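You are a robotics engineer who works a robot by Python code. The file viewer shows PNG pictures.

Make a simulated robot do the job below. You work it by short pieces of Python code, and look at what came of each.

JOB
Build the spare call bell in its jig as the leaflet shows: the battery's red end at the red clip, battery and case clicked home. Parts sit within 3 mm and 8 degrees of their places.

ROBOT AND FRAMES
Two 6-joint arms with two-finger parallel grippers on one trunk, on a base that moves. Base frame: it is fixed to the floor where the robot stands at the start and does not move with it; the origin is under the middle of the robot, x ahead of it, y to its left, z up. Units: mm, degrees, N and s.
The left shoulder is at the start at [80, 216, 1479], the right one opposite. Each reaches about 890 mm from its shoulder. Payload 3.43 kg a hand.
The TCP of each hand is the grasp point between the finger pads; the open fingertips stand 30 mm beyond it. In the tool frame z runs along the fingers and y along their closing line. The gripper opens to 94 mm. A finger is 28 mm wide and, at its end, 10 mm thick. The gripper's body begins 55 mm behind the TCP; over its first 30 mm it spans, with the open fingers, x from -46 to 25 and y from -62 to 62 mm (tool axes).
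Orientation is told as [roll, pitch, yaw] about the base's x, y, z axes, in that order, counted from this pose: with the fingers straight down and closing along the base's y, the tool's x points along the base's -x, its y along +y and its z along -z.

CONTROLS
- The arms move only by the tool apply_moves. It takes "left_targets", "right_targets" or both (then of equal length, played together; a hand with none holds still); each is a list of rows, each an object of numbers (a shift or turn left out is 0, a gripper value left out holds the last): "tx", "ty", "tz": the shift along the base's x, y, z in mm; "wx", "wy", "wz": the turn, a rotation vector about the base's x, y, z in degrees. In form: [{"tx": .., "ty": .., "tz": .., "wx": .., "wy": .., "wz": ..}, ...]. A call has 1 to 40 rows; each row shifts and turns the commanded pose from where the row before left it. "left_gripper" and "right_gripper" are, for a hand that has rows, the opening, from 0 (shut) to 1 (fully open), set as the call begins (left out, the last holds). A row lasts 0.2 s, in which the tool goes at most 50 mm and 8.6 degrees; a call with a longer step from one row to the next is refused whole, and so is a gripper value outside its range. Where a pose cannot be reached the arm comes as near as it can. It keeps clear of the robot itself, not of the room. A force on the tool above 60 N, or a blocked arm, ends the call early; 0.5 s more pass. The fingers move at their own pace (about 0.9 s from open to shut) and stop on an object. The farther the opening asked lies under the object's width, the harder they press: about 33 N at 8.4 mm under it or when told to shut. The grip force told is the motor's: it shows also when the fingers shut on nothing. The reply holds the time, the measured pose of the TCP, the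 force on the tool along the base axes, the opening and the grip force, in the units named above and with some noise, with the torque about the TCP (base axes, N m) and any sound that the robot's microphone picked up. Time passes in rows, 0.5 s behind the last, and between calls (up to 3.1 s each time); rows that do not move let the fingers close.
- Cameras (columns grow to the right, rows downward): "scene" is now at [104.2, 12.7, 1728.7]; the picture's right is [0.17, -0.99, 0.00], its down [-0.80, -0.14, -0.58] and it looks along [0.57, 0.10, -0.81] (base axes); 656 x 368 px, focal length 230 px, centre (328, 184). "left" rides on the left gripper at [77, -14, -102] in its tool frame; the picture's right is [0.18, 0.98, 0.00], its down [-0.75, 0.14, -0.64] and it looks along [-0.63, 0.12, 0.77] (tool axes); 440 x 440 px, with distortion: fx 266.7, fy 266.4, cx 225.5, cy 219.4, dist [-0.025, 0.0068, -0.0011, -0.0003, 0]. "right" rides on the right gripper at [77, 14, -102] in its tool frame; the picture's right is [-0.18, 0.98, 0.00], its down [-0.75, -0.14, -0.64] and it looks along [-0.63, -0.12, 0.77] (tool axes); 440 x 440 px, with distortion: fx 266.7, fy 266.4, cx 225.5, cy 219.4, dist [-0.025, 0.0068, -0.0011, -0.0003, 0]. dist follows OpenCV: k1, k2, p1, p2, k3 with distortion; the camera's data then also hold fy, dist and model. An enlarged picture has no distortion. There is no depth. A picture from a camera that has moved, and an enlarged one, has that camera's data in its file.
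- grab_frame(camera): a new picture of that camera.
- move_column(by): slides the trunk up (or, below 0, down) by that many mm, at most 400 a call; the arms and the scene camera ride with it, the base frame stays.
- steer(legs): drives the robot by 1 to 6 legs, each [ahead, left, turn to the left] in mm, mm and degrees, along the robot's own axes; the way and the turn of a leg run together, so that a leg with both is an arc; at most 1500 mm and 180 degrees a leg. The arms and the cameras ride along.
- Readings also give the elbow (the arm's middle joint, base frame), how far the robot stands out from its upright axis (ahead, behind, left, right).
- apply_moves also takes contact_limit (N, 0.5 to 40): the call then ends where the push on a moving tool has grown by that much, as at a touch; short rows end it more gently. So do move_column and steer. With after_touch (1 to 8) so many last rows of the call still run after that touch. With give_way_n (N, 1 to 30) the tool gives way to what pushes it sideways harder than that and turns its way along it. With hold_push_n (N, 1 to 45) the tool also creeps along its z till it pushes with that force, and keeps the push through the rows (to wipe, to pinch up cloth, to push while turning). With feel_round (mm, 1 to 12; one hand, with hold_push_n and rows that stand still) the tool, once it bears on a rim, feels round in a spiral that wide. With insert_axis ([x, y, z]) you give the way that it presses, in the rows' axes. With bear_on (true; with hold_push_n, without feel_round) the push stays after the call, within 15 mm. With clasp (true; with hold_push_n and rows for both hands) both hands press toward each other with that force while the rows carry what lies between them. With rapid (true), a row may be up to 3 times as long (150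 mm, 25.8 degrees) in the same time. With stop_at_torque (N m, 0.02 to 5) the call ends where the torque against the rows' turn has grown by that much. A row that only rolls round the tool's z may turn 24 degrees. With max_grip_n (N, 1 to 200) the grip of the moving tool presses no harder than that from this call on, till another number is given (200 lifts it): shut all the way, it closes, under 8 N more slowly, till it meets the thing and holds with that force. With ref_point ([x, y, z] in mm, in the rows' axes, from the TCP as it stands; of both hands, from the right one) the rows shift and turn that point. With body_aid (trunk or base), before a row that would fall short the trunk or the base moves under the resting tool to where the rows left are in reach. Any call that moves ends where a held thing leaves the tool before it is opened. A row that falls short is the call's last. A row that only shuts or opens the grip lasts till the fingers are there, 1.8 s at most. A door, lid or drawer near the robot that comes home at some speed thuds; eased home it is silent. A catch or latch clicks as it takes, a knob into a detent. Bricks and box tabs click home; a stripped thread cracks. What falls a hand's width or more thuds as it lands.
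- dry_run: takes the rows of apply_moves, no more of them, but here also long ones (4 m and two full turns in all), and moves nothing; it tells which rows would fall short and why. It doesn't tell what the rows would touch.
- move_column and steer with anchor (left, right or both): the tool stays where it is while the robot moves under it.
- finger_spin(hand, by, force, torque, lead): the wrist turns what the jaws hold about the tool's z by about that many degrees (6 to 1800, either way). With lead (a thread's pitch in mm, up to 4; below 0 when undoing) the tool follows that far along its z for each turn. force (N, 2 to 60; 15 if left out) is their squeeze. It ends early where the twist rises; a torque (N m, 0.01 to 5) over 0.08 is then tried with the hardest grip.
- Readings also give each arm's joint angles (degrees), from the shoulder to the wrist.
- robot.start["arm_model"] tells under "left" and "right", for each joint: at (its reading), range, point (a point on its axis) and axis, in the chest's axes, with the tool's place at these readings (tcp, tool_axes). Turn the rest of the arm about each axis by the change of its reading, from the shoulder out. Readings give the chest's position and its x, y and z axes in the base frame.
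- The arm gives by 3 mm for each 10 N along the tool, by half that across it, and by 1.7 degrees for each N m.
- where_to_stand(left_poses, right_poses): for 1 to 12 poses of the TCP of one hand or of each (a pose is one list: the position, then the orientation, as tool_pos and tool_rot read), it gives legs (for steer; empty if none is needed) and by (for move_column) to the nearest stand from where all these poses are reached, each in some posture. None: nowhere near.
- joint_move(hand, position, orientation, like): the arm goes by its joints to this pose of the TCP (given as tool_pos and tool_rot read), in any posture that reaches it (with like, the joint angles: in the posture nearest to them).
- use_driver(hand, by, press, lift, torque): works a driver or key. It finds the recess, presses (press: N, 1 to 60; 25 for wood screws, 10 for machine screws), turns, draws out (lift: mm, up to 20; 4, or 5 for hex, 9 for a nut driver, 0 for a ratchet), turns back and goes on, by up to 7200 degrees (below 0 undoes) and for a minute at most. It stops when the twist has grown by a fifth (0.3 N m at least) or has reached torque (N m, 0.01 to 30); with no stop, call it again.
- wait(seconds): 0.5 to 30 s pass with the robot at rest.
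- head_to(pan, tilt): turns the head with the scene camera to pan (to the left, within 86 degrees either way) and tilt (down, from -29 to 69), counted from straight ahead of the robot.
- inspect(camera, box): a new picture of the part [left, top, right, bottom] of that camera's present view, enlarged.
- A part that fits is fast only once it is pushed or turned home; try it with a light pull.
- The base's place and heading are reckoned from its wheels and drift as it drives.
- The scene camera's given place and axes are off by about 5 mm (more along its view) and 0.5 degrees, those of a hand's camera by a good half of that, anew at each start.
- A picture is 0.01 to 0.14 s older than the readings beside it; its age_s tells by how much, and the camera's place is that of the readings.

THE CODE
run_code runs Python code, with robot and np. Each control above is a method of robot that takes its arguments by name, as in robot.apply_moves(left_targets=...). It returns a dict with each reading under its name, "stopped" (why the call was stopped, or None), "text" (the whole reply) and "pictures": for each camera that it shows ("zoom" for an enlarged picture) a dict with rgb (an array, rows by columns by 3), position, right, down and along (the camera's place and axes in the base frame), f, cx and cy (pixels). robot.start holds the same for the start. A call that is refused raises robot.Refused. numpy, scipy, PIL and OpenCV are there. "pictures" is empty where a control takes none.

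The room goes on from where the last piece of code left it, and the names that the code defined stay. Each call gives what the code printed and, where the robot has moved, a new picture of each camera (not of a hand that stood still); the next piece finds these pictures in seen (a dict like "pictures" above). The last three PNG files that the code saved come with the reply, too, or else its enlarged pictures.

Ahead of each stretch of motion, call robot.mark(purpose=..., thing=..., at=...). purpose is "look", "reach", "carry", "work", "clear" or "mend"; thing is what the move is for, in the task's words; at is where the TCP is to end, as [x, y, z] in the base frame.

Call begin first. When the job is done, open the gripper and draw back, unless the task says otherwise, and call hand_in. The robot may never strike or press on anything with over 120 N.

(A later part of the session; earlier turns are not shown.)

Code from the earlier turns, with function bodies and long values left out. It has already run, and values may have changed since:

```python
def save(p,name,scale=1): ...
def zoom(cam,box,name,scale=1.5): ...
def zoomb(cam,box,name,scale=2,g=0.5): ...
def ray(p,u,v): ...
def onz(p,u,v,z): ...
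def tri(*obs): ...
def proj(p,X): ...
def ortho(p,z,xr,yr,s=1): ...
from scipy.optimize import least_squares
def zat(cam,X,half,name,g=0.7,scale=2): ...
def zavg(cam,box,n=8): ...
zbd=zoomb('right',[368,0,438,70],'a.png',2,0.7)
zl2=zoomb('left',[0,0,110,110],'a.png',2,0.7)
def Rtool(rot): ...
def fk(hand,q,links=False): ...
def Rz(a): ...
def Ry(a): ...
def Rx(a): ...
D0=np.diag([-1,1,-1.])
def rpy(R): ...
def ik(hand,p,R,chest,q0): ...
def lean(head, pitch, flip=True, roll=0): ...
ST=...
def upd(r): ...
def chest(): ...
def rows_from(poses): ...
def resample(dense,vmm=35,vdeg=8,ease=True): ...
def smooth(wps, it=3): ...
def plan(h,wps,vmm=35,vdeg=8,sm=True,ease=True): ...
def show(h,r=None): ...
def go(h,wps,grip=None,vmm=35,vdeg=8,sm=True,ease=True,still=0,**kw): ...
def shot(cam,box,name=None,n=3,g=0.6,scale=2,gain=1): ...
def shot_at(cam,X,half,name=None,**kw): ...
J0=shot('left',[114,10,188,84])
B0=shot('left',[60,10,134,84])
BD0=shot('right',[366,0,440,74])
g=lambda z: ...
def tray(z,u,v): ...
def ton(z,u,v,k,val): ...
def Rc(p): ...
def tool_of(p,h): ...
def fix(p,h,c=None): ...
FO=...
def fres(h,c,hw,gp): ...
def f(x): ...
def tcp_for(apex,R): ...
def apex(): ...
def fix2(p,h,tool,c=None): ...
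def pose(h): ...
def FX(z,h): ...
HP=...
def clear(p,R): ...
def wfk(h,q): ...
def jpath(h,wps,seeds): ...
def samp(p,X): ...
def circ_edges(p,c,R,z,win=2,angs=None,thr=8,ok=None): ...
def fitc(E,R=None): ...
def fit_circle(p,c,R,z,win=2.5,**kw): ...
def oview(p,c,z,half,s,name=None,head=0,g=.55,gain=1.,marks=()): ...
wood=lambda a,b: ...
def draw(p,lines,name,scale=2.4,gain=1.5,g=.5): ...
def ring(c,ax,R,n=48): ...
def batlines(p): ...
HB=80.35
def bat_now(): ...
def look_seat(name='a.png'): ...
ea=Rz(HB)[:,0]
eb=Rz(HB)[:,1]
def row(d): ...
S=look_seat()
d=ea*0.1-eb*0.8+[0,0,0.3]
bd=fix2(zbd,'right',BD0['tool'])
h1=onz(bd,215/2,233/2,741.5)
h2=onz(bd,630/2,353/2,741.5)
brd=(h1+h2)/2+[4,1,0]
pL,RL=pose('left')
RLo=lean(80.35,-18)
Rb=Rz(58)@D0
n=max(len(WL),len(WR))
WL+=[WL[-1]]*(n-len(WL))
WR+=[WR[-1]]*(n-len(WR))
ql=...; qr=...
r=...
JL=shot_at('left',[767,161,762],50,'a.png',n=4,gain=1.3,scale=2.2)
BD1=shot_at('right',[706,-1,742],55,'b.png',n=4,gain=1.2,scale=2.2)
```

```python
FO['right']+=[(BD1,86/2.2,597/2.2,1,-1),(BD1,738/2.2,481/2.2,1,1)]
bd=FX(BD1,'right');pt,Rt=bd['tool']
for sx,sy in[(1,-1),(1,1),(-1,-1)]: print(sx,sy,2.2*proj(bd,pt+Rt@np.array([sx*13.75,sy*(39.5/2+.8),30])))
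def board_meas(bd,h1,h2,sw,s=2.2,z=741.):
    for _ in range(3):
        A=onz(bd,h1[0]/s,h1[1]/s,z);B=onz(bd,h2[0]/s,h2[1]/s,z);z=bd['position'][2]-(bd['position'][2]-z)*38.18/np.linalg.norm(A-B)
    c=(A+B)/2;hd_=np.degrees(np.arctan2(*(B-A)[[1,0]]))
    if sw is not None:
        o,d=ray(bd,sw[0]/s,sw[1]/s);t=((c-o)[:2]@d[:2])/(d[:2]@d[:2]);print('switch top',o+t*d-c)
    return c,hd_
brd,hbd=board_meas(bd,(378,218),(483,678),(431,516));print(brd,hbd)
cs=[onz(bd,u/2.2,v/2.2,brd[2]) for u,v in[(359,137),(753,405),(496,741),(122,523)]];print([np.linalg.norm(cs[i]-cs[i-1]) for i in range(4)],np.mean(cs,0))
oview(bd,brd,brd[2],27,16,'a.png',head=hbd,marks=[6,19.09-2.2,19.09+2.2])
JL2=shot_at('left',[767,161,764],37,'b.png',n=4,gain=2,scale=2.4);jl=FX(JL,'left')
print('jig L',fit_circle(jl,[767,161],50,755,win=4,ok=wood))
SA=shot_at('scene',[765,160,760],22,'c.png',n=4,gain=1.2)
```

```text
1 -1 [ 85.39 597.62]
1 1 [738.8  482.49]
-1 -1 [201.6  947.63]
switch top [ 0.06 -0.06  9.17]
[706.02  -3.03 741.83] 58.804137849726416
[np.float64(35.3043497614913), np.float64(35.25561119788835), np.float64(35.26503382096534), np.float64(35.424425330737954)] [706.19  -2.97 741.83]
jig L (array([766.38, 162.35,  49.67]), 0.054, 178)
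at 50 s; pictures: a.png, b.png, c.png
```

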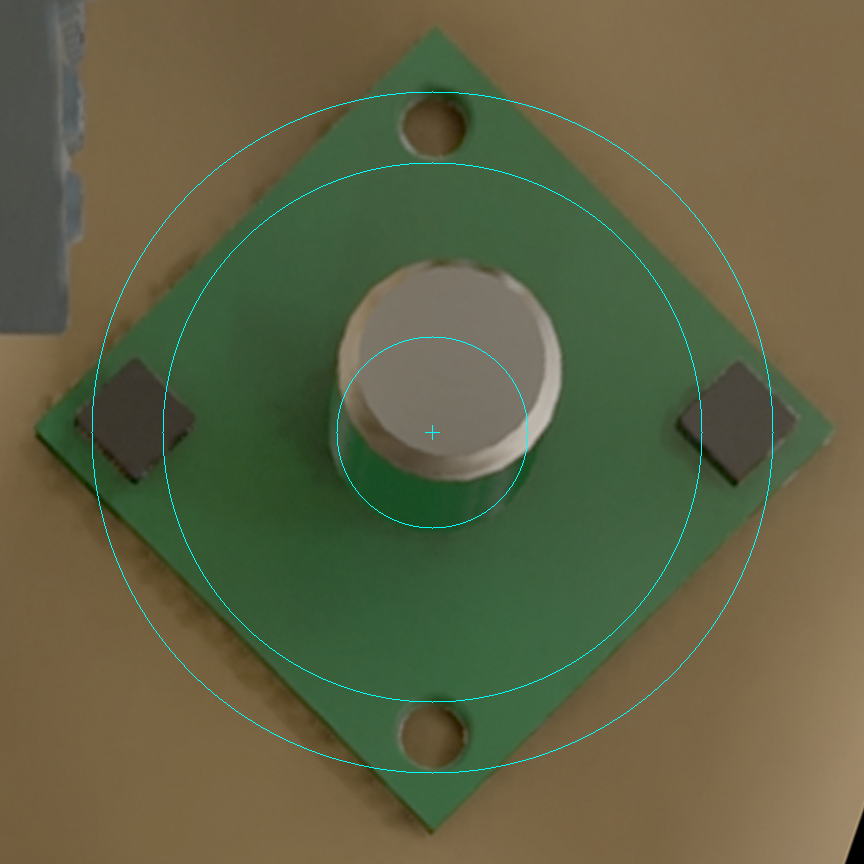

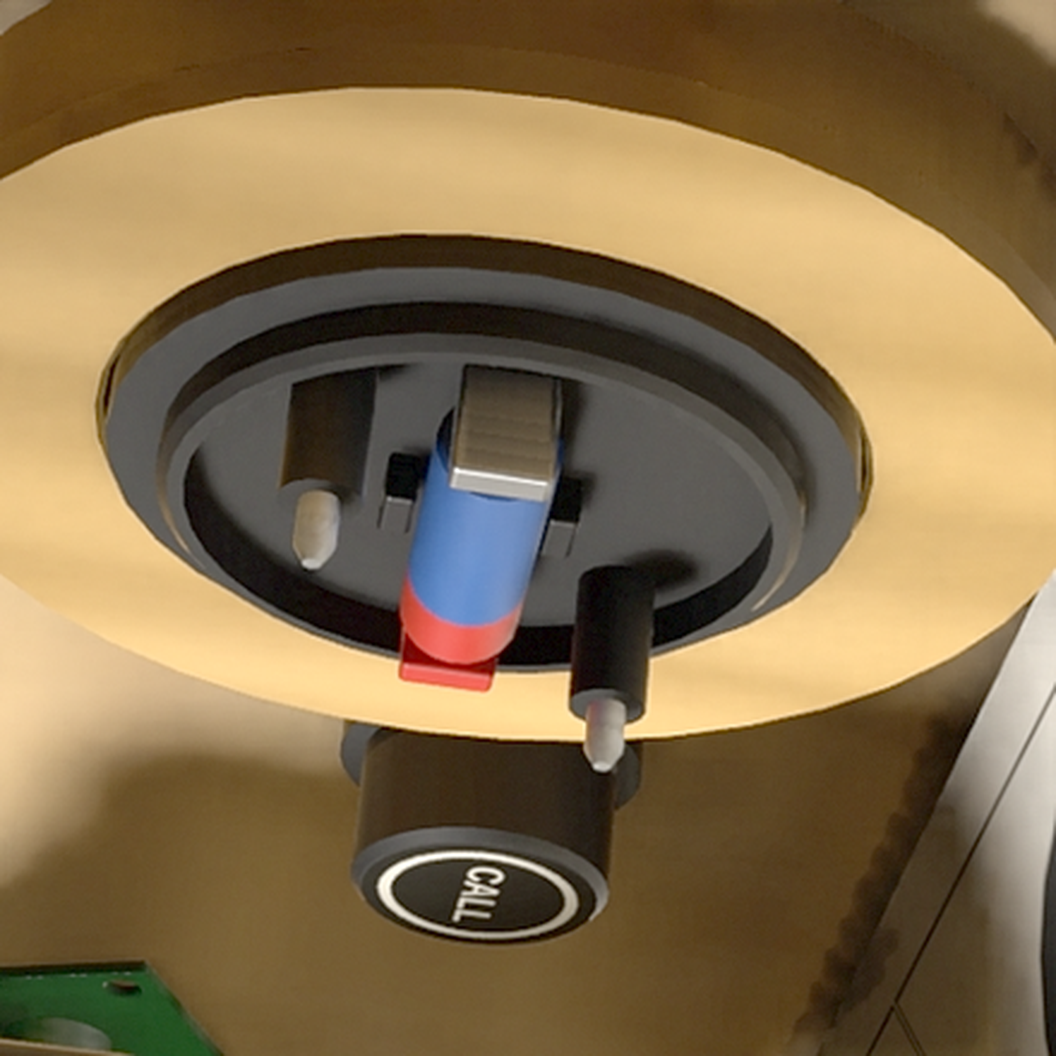

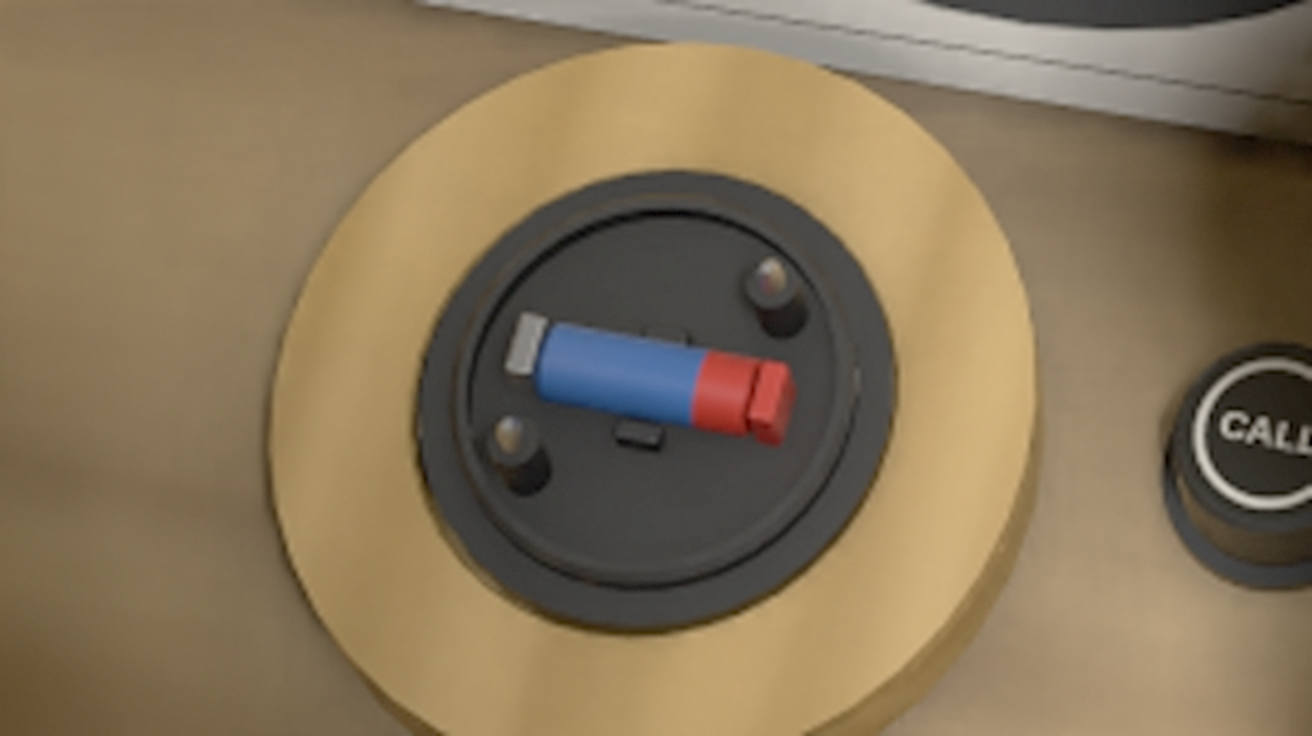

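```python
Rb=Rz(hbd)@D0
r=go('right',[([brd[0]+.1,brd[1],795],Rb),([brd[0]+.1,brd[1],brd[2]+32.6],Rb)],grip=0.24,vmm=12)
r=upd(robot.apply_moves(right_targets=[{'tz':0}],right_gripper=0,max_grip_n=20));show('right',r)
BD2=shot('right',[165,130,275,240],'a.png',n=4,gain=1.8,scale=2.2)
```

```text
right pos [705.8, -3.5, 773.5] rot [0.0, 0.2, 58.5] F [0.0, 0.3, -1.1] M [0.04, 0.02, -0.01] w 22.4 g 0.1 q [-42.1, 2.6, 0.0, 86.9, 0.0, -89.7, -25.7] chest [351.2, 20.3, 1378.8] t 51.4
   >> right joints allow a turn about the tool's z of: [190.0, -140.0]
right pos [706.0, -3.5, 773.4] rot [0.2, 0.0, 58.6] F [-0.3, 0.1, 0.6] M [0.04, 0.02, 0.01] w 12.0 g 17.8 q [-42.0, 2.6, 0.0, 86.9, 0.1, -89.5, -25.8] chest [351.1, 20.4, 1378.8] t 52.4
   >> left_mean force: [0.12, 0.1, -0.31]
   >> right_mean force: [0.24, -0.04, 0.26]
   >> right joints allow a turn about the tool's z of: [190.0, -140.0]
at 52 s; pictures: scene, right, a.png
```

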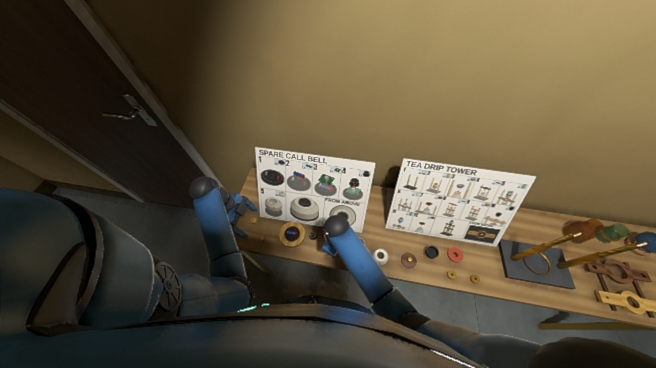

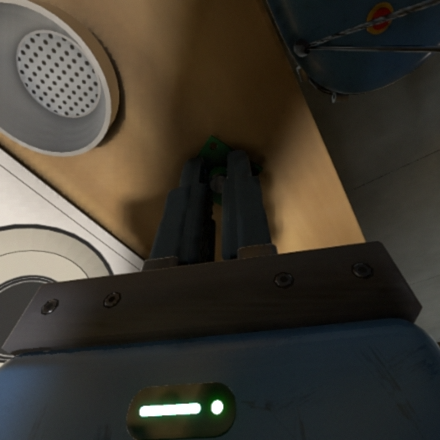

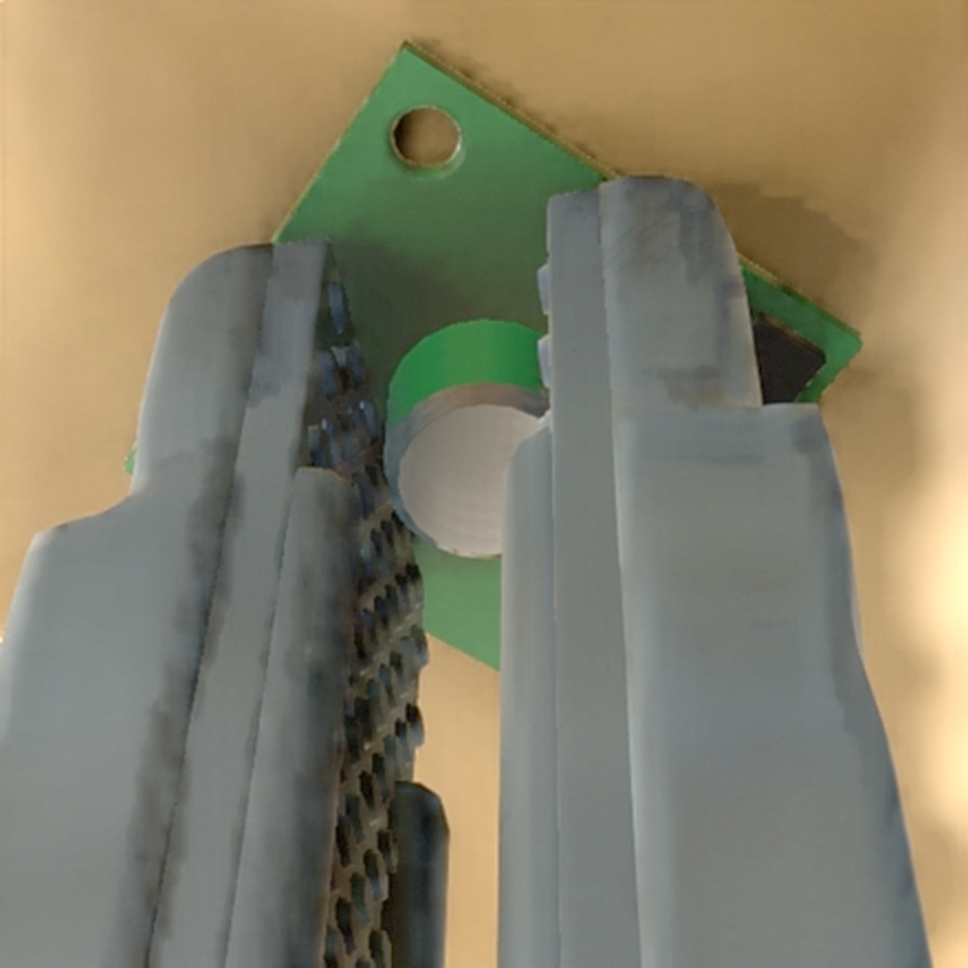

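```python
BM={'near':[24.96,0,0],'right':[0,24.96,0],'left':[0,-24.96,0],'hole':[19.09,0,0],'sw':[0,0,-9.1]}
def inhand(z,obs,s):
    p=FX(z,'right');pt,Rt=p['tool']
    f=lambda x:np.concatenate([proj(p,pt+Rt@(x[:3]+Rz(x[3])@np.array(BM[k])))*s-uv for k,uv in obs.items()])
    q=least_squares(f,[0,0,32,0]);print('board in hand',q.x,q.fun);return q.x
BH=inhand(BD2,{'near':(405,47),'right':(863,341),'left':(123,470),'hole':(427,139),'sw':(473,478)},2.2)
jl2=FX(JL2,'left');sa=SA
for n,p,uv,zt in[('left',jl2,[(313/2.4,565/2.4),(601/2.4,768/2.4)],774.0),('scene',sa,[(508/2,427/2),(769/2,268/2)],775)]:
    A,B=[onz(p,u,v,zt) for u,v in uv];print(n,(A+B)/2,np.linalg.norm(A-B),np.degrees(np.arctan2(*(A-B)[[1,0]])))
print(fit_circle(jl,[767,161],50,753.9,win=2,ok=wood))
for n,uv in[('post near',(322,496)),('post far',(607,706)),('clip grey',(499,482)),('clip red',(446,678))]:
    print(n,[Rz(-HB)@(onz(jl2,uv[0]/2.4,uv[1]/2.4,z)-[766.2,160,753.9]) for z in(766,767,768)])
```

```text
board in hand [-1.25 -0.09 32.57  0.04] [-2.51 -0.05 -2.47  2.32 -1.5  -4.02 -3.62 -0.54 10.23  2.13]
left [766.29 160.71 774.  ] 38.003865291554824 124.24788623313594
scene [762.48 159.96 775.  ] 38.44641312173156 124.57520093715277
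(array([766.2 , 160.56,  50.01]), 0.047, 179)
post near [array([11.31, 13.15, 12.1 ]), array([13.  , 13.18, 13.1 ]), array([14.69, 13.21, 14.1 ])]
post far [array([-17.01, -13.67,  12.1 ]), array([-15.13, -13.46,  13.1 ]), array([-13.25, -13.26,  14.1 ])]
clip grey [array([17.08, -0.1 , 12.1 ]), array([18.74,  0.02, 13.1 ]), array([20.39,  0.14, 14.1 ])]
clip red [array([-15.83,   0.3 ,  12.1 ]), array([-13.96,   0.42,  13.1 ]), array([-12.09,   0.53,  14.1 ])]
at 52 s; pictures: none, as the robot has not moved
```

```python
BH=inhand(BD2,{'near':(405,47),'right':(863,341),'left':(123,470),'hole':(427,139)},2.2)
HP_=124.35;Rj=Rz(HP_)@D0
tgt=np.array([766.6,160.3,781])-Rj@BH[:3]
p0,R0=pose('right')
robot.mark(purpose='carry',thing='circuit board',at=list(tgt-[0,0,11]))
r=go('right',[(p0+[0,0,55],Rz(8)@R0),(tgt+[0,0,22],Rj),(tgt,Rj)],vmm=25,vdeg=7,still=1)
BD3=shot('right',[165,120,285,240],'a.png',n=4,gain=1.8,scale=2.2)
JL3=shot_at('left',[767,161,770],37,'b.png',n=4,gain=2,scale=2.4)
```

```text
board in hand [-1.15  0.15 32.23 -0.22] [-0.98  0.28  1.5   1.45  1.38 -1.72 -1.66 -0.09]
right pos [767.6, 161.3, 814.1] rot [-0.1, -0.3, 124.6] F [0.0, 0.0, 0.2] M [0.03, 0.04, 0.02] w 11.9 g 17.9 q [-53.7, 28.6, 0.0, 57.0, 0.3, -85.5, -80.2] chest [351.2, 20.7, 1378.8] t 55.6
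   >> right joints allow a turn about the tool's z of: [250.0, -90.0]
at 56 s; pictures: scene, right, a.png, b.png
```

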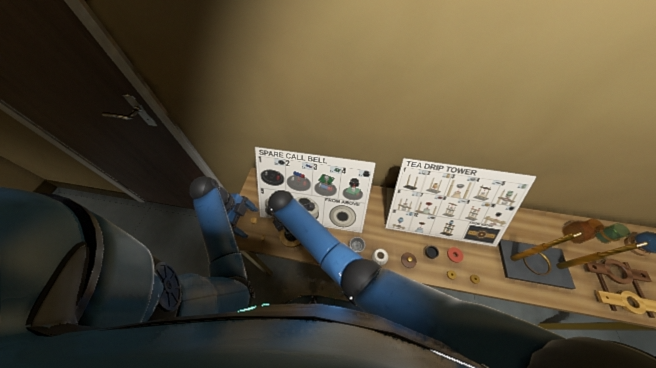

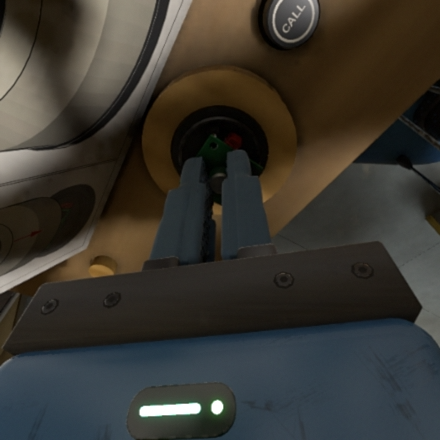

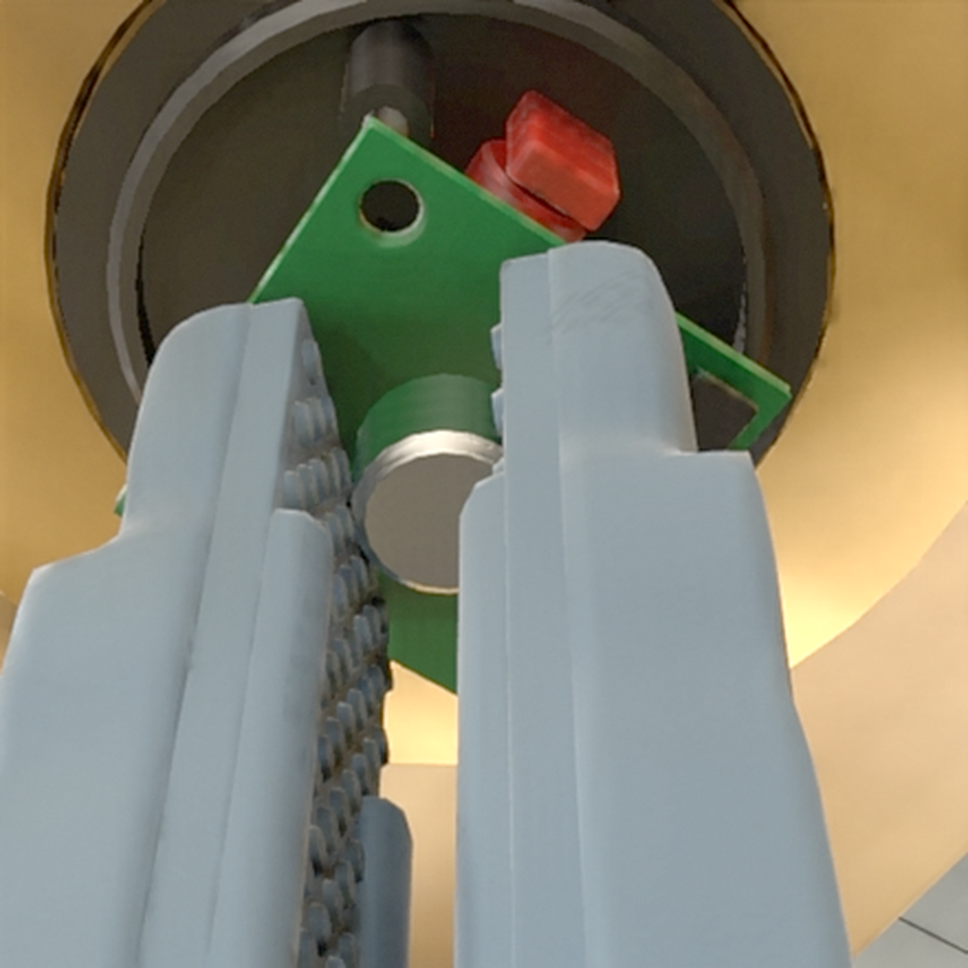

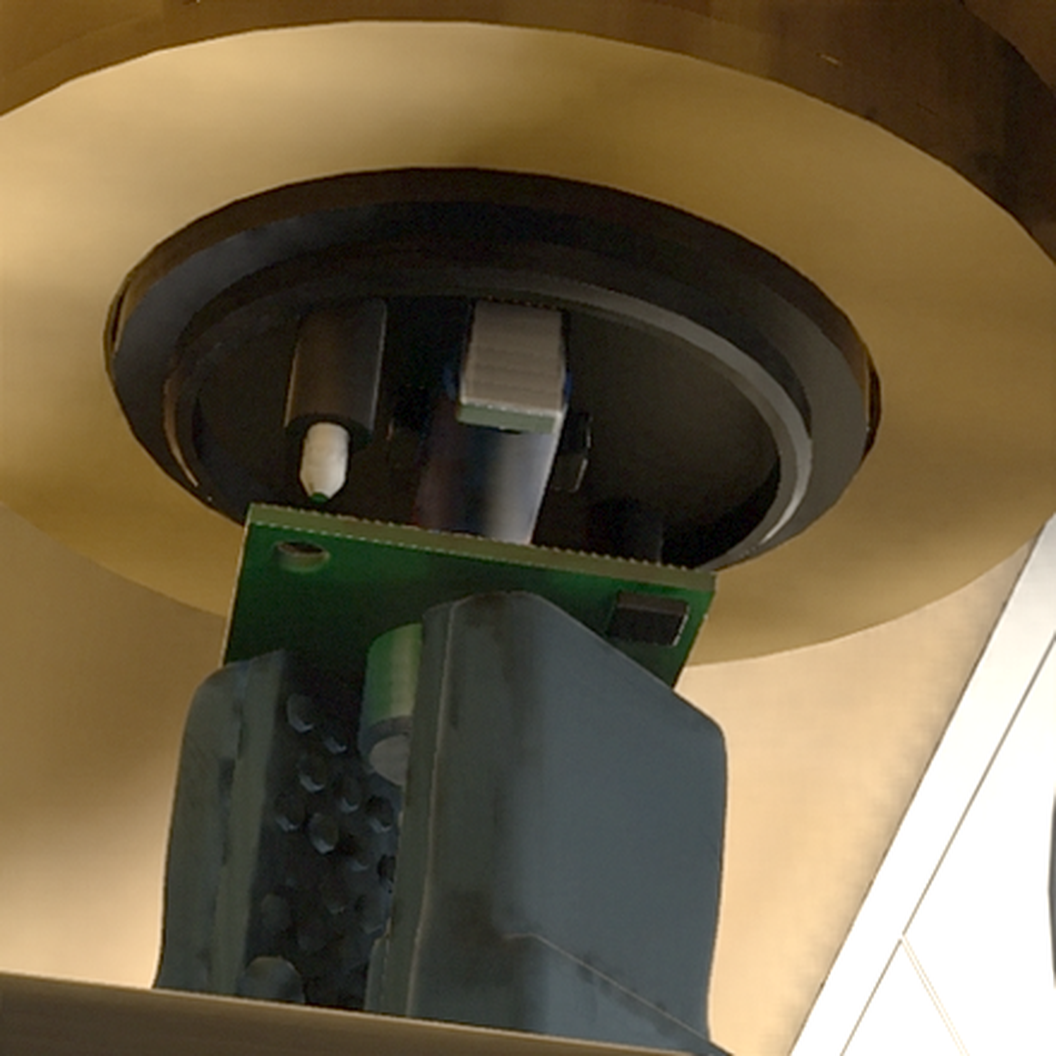

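```python
def jigR(name=None):
    z_=shot_at('right',[767,161,755],100,n=4);p=FX(z_,'right')
    x,e,n=fit_circle(p,[767,160.5],50,755,win=3.5,ok=wood)
    z=p['position'][2]-(p['position'][2]-755)*50/x[2]
    c=p['position'][:2]+(x[:2]-p['position'][:2])*50/x[2]
    x,e,n=fit_circle(p,c,50,z,win=1.2,ok=wood);print('jig by right cam',x,z,e,n)
    if name: oview(p,x,z,56,8,name,gain=1.5,marks=[50,32])
    return np.r_[x[:2],z]
JR=jigR('a.png')
BH=inhand(BD3,{'near':(371,121),'right':(791,392),'left':(115,511),'hole':(391,209)},2.2)
pt,Rt=pose('right');bc=pt+Rt@BH[:3];print('board-jig (right cam)',bc-JR,'yaw',rpy(Rt)[2]-BH[3])
b3_=FX(BD3,'right')
print('base edge',fit_circle(b3_,JR[:2],31.2,JR[2]+2.7,win=.9,angs=np.r_[20:60:2,190:240:2])[0]-np.r_[JR[:2],0])
print('post top',onz(b3_,386/2.2,128/2.2,JR[2]+13.6)-JR,'expected',Rz(HP_)@[-19.09,0,0])
JLc=np.array([766.2,160.56,753.9]);jl3=FX(JL3,'left')
def boardL(p,obs,s,zfix):
    M={'far':[24.96,0,0],'chip':[0,-24.96,0],'hole':[19.09,0,0]}
    f=lambda x:np.concatenate([proj(p,JLc+[x[0],x[1],zfix]+Rz(x[2])@np.array(M[k]))*s-uv for k,uv in obs.items()])
    q=least_squares(f,[0,0,124]);print('board-jig (left cam)',q.x,zfix,q.fun);return q.x
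for dz in(-.5,0,.5): boardL(jl3,{'far':(247,522),'chip':(714,592),'hole':(302,558)},2.4,(bc-JR)[2]+dz)
oview(b3_,JR,JR[2]+13.6,30,16,'b.png',head=HP_,gain=2.5,marks=[19.09-3.4,19.09+3.4])
```

```text
jig by right cam [767.3  162.73  50.  ] 755.8607373587212 0.081 138
board in hand [-1.11  0.21 32.37 -0.37] [-0.77  2.39  1.54  0.7   0.41 -1.51 -1.03 -1.75]
board-jig (right cam) [-0.55 -0.46 25.88] yaw 124.96824655083563
base edge [ 0.53 -1.2  31.46]
post top [ 11.09 -16.17  13.6 ] expected [ 10.77 -15.76   0.  ]
board-jig (left cam) [ -0.55   0.11 124.09] 25.37986866722804 [ 2.89  1.25 -0.47 -0.83 -2.45 -0.63]
board-jig (left cam) [ -0.46   1.01 124.04] 25.87986866722804 [ 2.3   1.13  0.56 -0.53 -2.89 -0.6 ]
board-jig (left cam) [ -0.37   1.9  123.99] 26.37986866722804 [ 1.71  1.02  1.59 -0.21 -3.34 -0.57]
at 56 s; pictures: a.png, b.png
```

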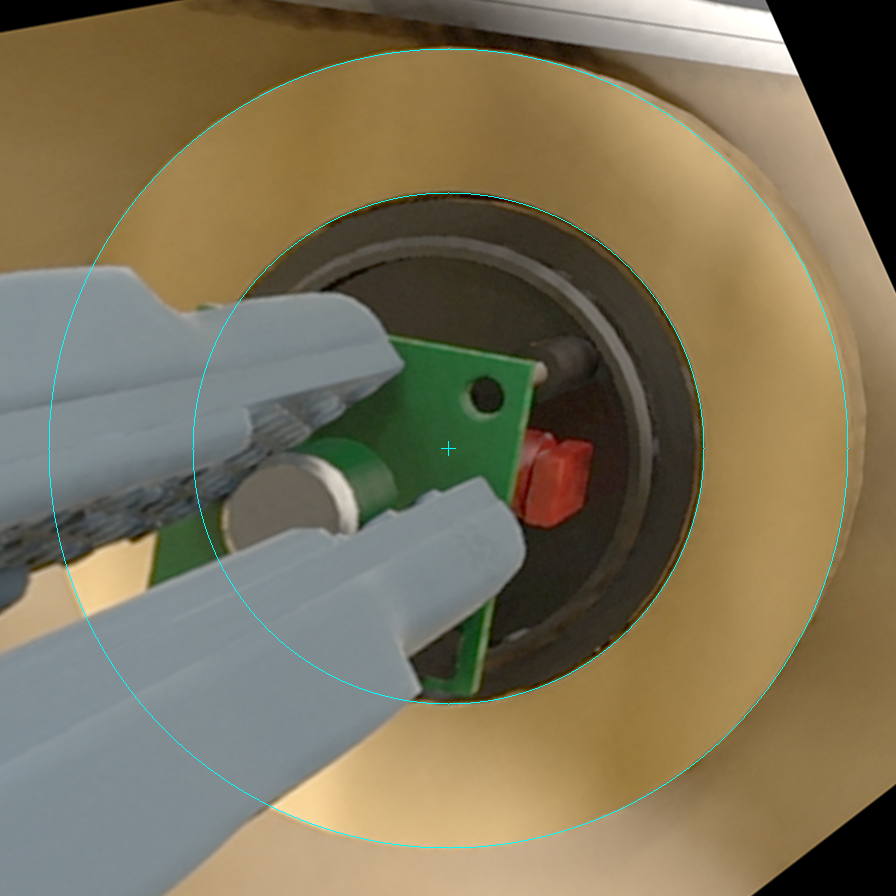

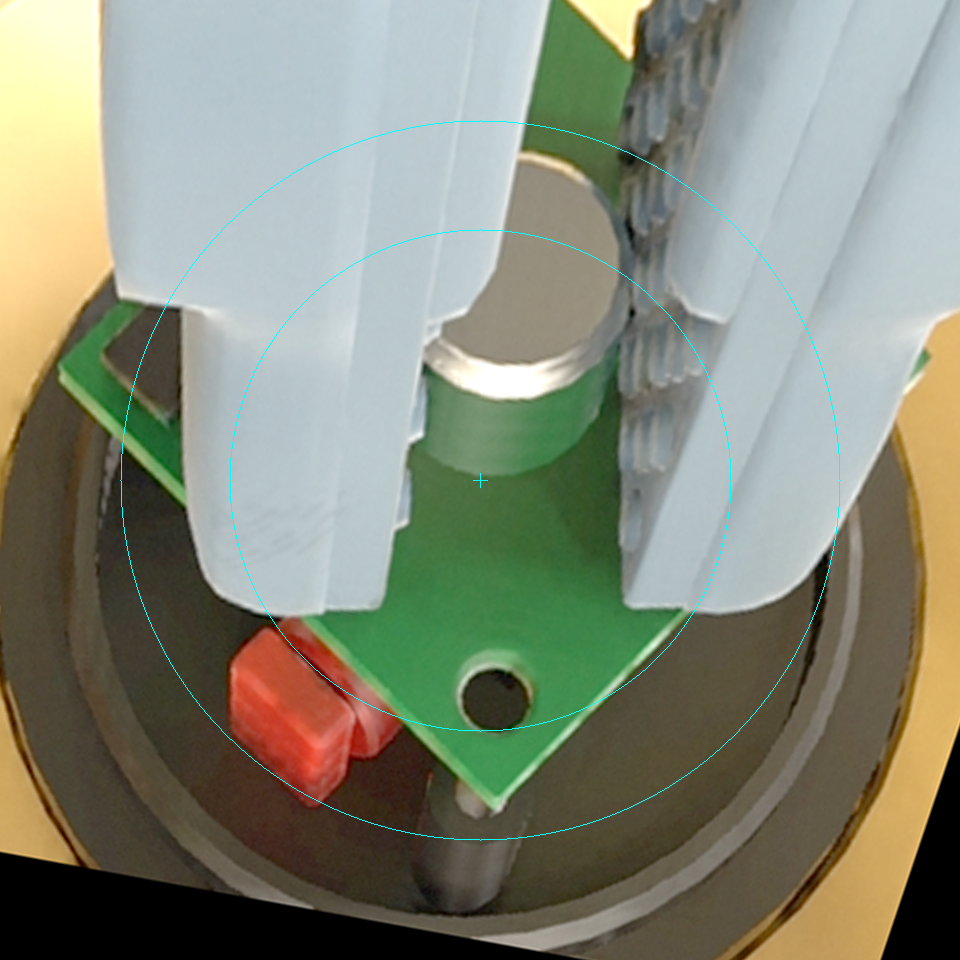

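```python
r=upd(robot.apply_moves(right_targets=[{'tx':0.75,'tz':-1.2}]+[{'tz':-0.9}]*13,contact_limit=3.5));show('right',r)
JR=jigR();pt,Rt=pose('right');bc=pt+Rt@BH[:3];print('board-jig (right cam)',bc-JR)
BD4=shot('right',[165,120,285,240],'a.png',n=4,gain=1.8,scale=2.2)
JL4=shot_at('left',[767,161,770],37,'b.png',n=4,gain=2,scale=2.4)
```

```text
right pos [769.5, 159.2, 802.8] rot [-0.1, -0.3, 124.6] F [-0.6, 0.1, 0.2] M [-0.03, 0.04, 0.0] w 11.9 g 17.2 q [-53.6, 29.2, 0.0, 54.4, 0.3, -83.5, -80.3] chest [351.1, 20.3, 1378.8] t 58.8
   >> right joints allow a turn about the tool's z of: [250.0, -90.0]
   >> stopped in row 14 (right hand): the force on the tool changed by as much as was asked; the commanded pose now lies on the row's line, as far along as the tool got
   STOP stopped in row 14 (right hand): the force on the tool changed by as much as was asked; the commanded pose now lies on the row's line, as far along as the tool got
jig by right cam [768.23 161.26  49.99] 754.3962695028906 0.08 136
board-jig (right cam) [ 0.41 -1.1  16.04]
at 59 s; pictures: scene, right, a.png, b.png
```

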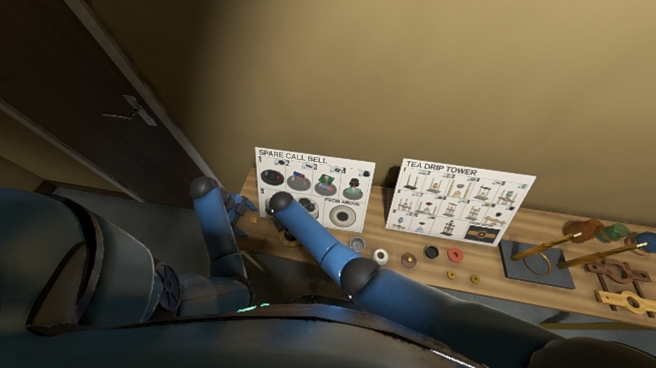

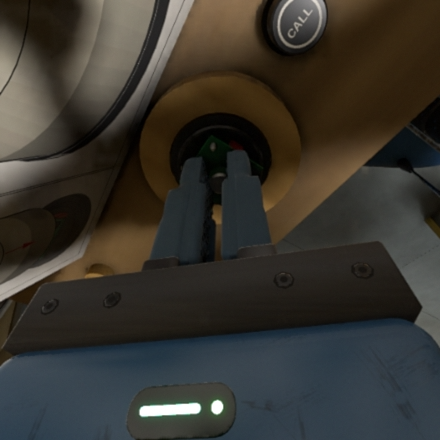

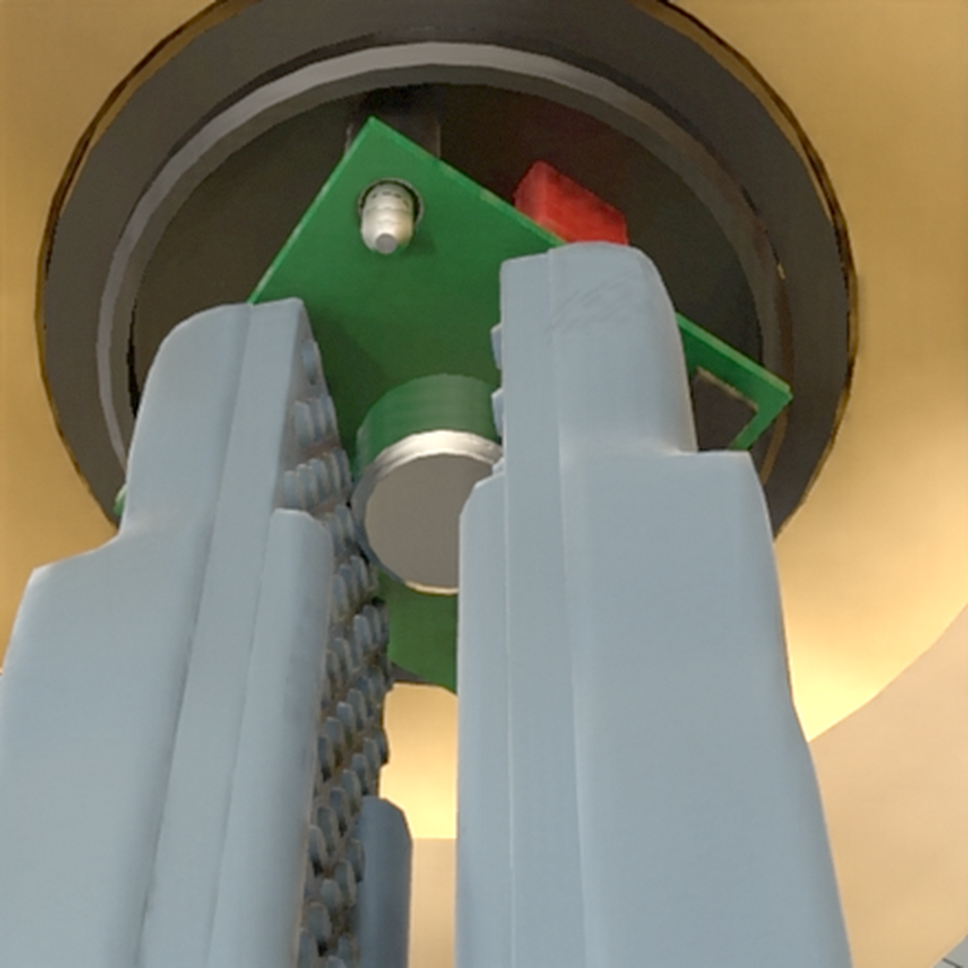

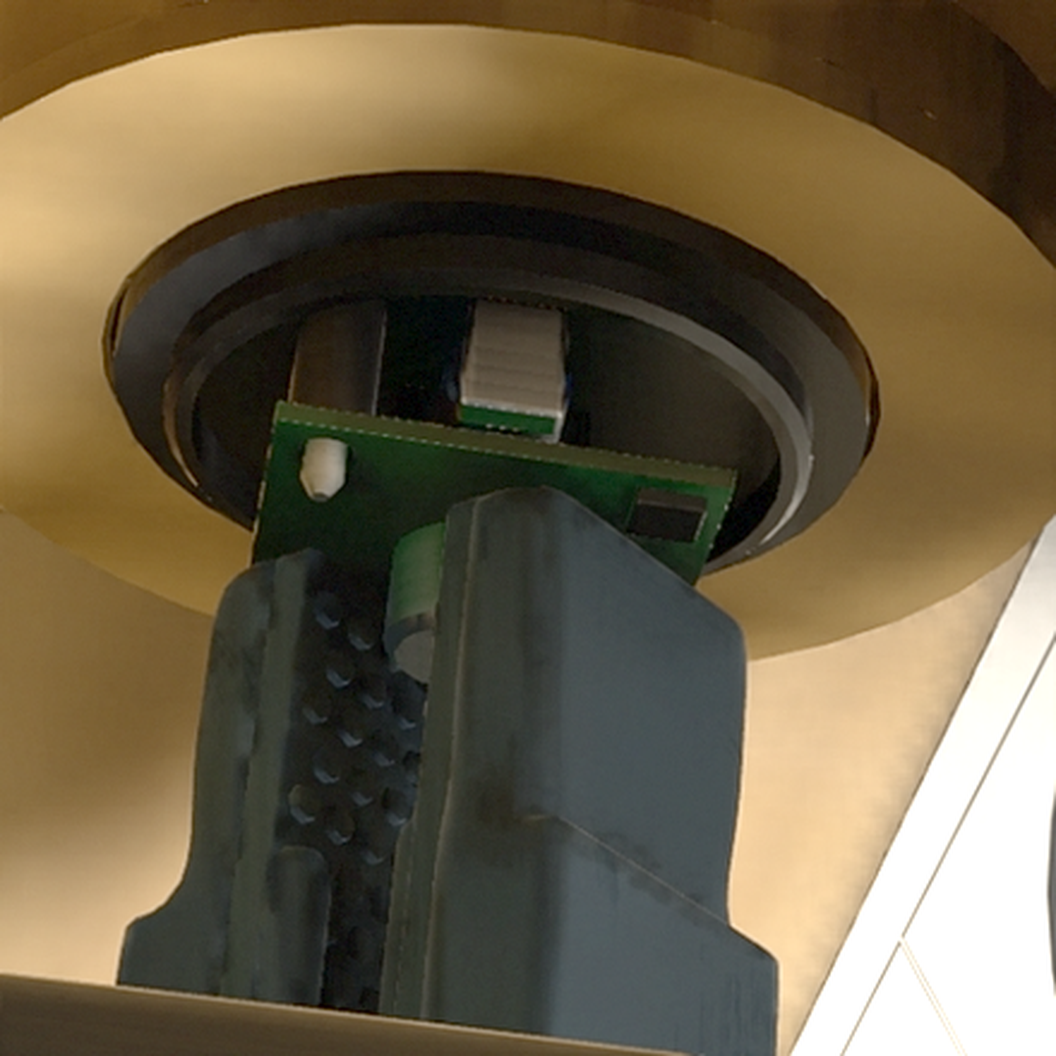

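```python
BU1=shot('right',[255,0,335,80],'a.png',n=4,gain=1.5,scale=2);bu=FX(BU1,'right')
b0=FX(B0,'left');save({'rgb':(255*(B0['f32']/255)**.6).astype(np.uint8)},'b.png',2)
# button top centre: left overhead view (relative to the jig there) and left side view
sh=np.array([766.2,160.56,753.9])-np.array([761.57,159.88,755.4])
l2=fix2(zl2,'left',J0['tool']);l2['position']=l2['position']+sh
X,e=tri((l2,709/2,366/2),(jl2,478/2.4,896/2.4));print(X,e,X-JLc)
print(fit_circle(l2,X,11.5,X[2]-.8,win=1,angs=np.arange(200,340,2)),fit_circle(l2,X,14.5,X[2]-14,win=1.5,angs=np.arange(40,180,2)))
```

```text
[761.64  78.96 755.45] [0.21, 0.21] [ -4.56 -81.6    1.55]
(array([760.25,  80.25,  12.26]), 0.146, 67) (array([763.44,  78.09,  14.99]), 0.168, 69)
at 59 s; pictures: a.png, b.png
```

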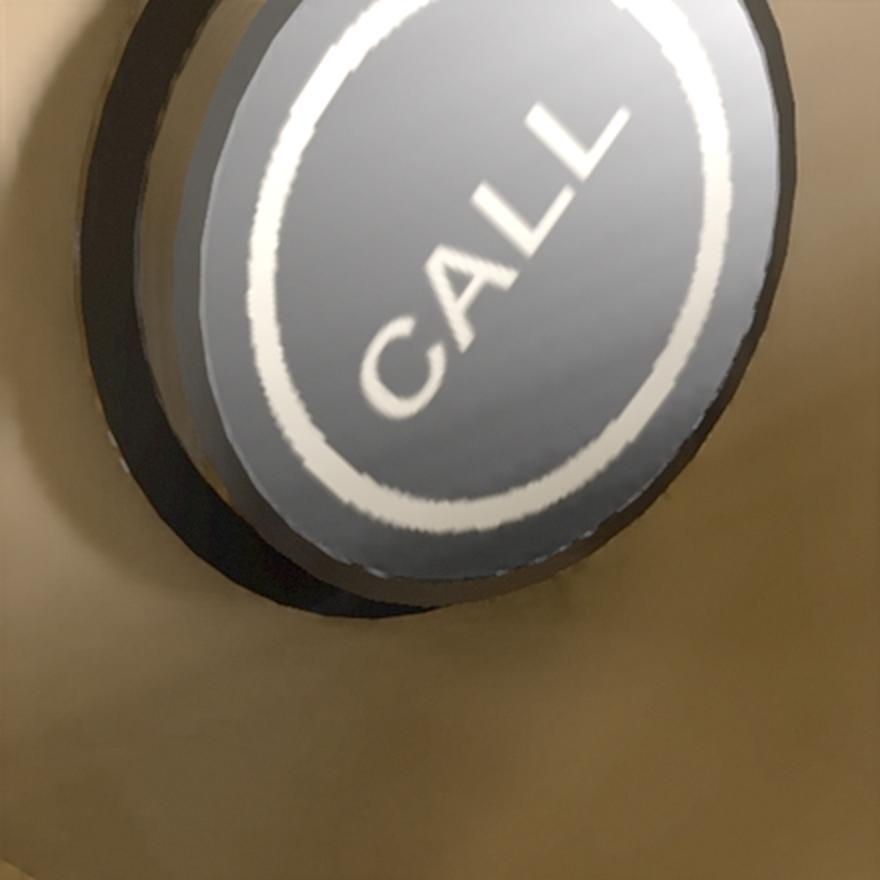

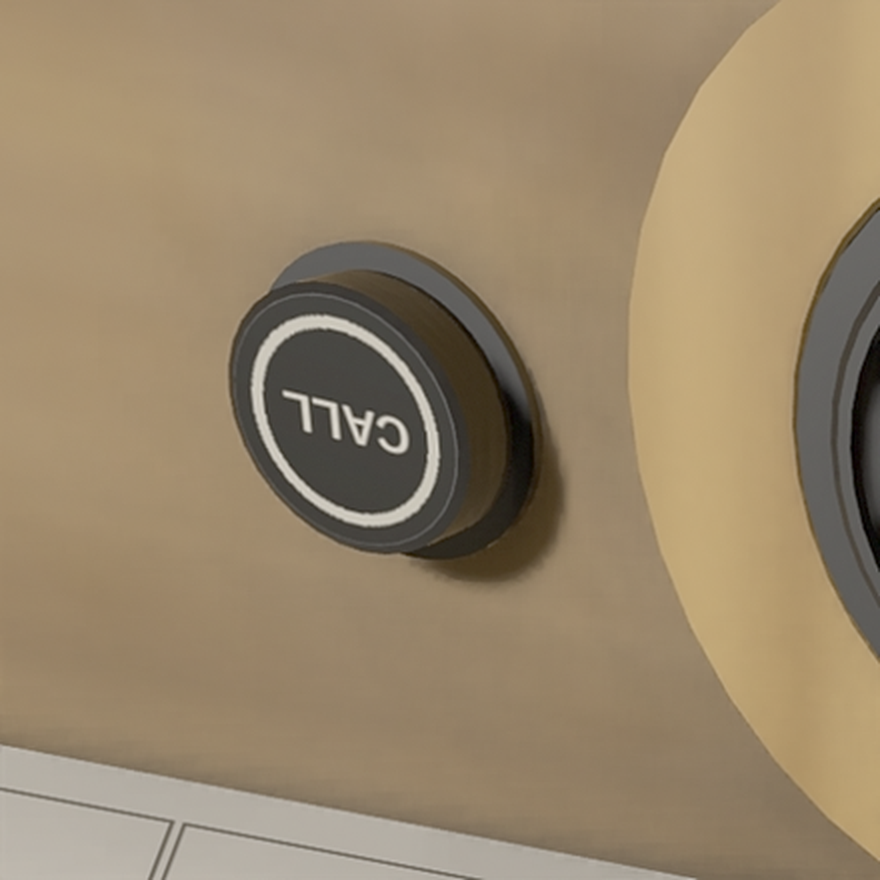

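```python
b0=FX(B0,'left');b0['position']=b0['position']+sh
def ring_fit(p,c,z,R=8.9,win=2.2):
    for w_ in(win,1.2,1.2):
        a=np.radians(np.arange(0,360,3.))[:,None];rr=np.arange(-w_,w_,.04)+R
        X=np.stack([c[0]+rr*np.cos(a),c[1]+rr*np.sin(a),np.full((len(a),len(rr)),z)],-1)
        v=samp(p,X)[...,0];E=[]
        for i in range(len(a)):
            s_=v[i]
            if np.isnan(s_).any():continue
            base=max(s_[0],s_[-1]);
            if s_.max()-base<20: continue
            w=np.clip(s_-(base+s_.max())/2,0,None);E.append((X[i]*w[:,None]).sum(0)/w.sum())
        x,e,n=fitc(np.array(E));c=x[:2];R=x[2]
    return x,e,n
for z in(755.5,757,758.5):
    print(z,ring_fit(b0,onz(b0,345/2,420/2,z),z),ring_fit(jl2,onz(jl2,478/2.4,896/2.4,z),z),ring_fit(bu,onz(bu,487/2,255/2,z),z))
zb_=756.
x=ring_fit(b0,onz(b0,345/2,420/2,zb_),zb_)[0]
print('top',fit_circle(b0,x,12,zb_-1,win=.7,angs=np.arange(220,330,2)))
for zf_ in(738,740,742): print(zf_,fit_circle(b0,x,14.5,zf_,win=1.5,angs=np.arange(10,200,2),ok=lambda a,b:b[0]>a[0]+15))
```

```text
755.5 (array([761.73,  79.03,   9.44]), 0.012, 120) (array([761.84,  78.93,   9.43]), 0.01, 120) (array([764.26,  79.81,   9.47]), 0.013, 93)
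757 (array([761.54,  79.67,   9.4 ]), 0.012, 120) (array([762.13,  82.15,   9.35]), 0.01, 120) (array([764.62,  79.87,   9.38]), 0.012, 93)
758.5 (array([761.36,  80.31,   9.37]), 0.012, 120) (array([762.42,  85.37,   9.26]), 0.01, 120) (array([764.97,  79.93,   9.28]), 0.012, 93)
top (array([761.63,  79.21,  12.83]), 0.022, 55)
738 (array([761.68,  79.13,  15.47]), 0.036, 93)
740 (array([761.73,  78.73,  15.58]), 0.098, 75)
742 (array([766.14,  75.22,  19.07]), 0.235, 61)
at 59 s; pictures: none, as the robot has not moved
```

```python
p0,R0=pose('right');Rj=Rz(124.4)@D0
btn=np.array([764.0,79.9,756.])
robot.mark(purpose='clear',thing='circuit board',at=list(p0+[0,0,20]))
r=upd(robot.apply_moves(right_targets=[{'tz':0},{'tz':0},{'tz':3},{'tz':8}],right_gripper=0.37));show('right',r)
robot.mark(purpose='reach',thing='button',at=[764,80,775])
p0,R0=pose('right')
r=go('right',[(p0+[0,0,14],Rj),(btn+[0,0,66],Rj),(btn+[0,0,40],Rj),(btn+[0,0,19.5],Rj)],vmm=20)
BU2=shot('right',[160,120,280,240],'a.png',n=4,gain=1.8,scale=2.2)
JL5=shot_at('left',[767,161,770],37,'b.png',n=4,gain=2,scale=2.4)
```

```text
right pos [767.3, 160.9, 815.2] rot [-0.1, -0.3, 124.6] F [0.0, 0.3, 0.6] M [-0.01, -0.02, -0.01] w 35.3 g 0.1 q [-53.6, 28.7, 0.0, 57.4, 0.3, -85.8, -80.3] chest [351.0, 20.3, 1378.8] t 60.5
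   >> right joints allow a turn about the tool's z of: [250.0, -90.0]
right pos [765.0, 77.6, 775.4] rot [0.2, 0.1, 124.1] F [-0.6, -0.4, 0.0] M [0.03, -0.01, -0.02] w 35.3 g 0.0 q [-46.8, 19.0, 0.0, 65.2, -0.1, -84.4, -86.5] chest [351.1, 20.2, 1378.8] t 62.5
   >> right joints allow a turn about the tool's z of: [250.0, -80.0]
at 63 s; pictures: scene, right, a.png, b.png
```

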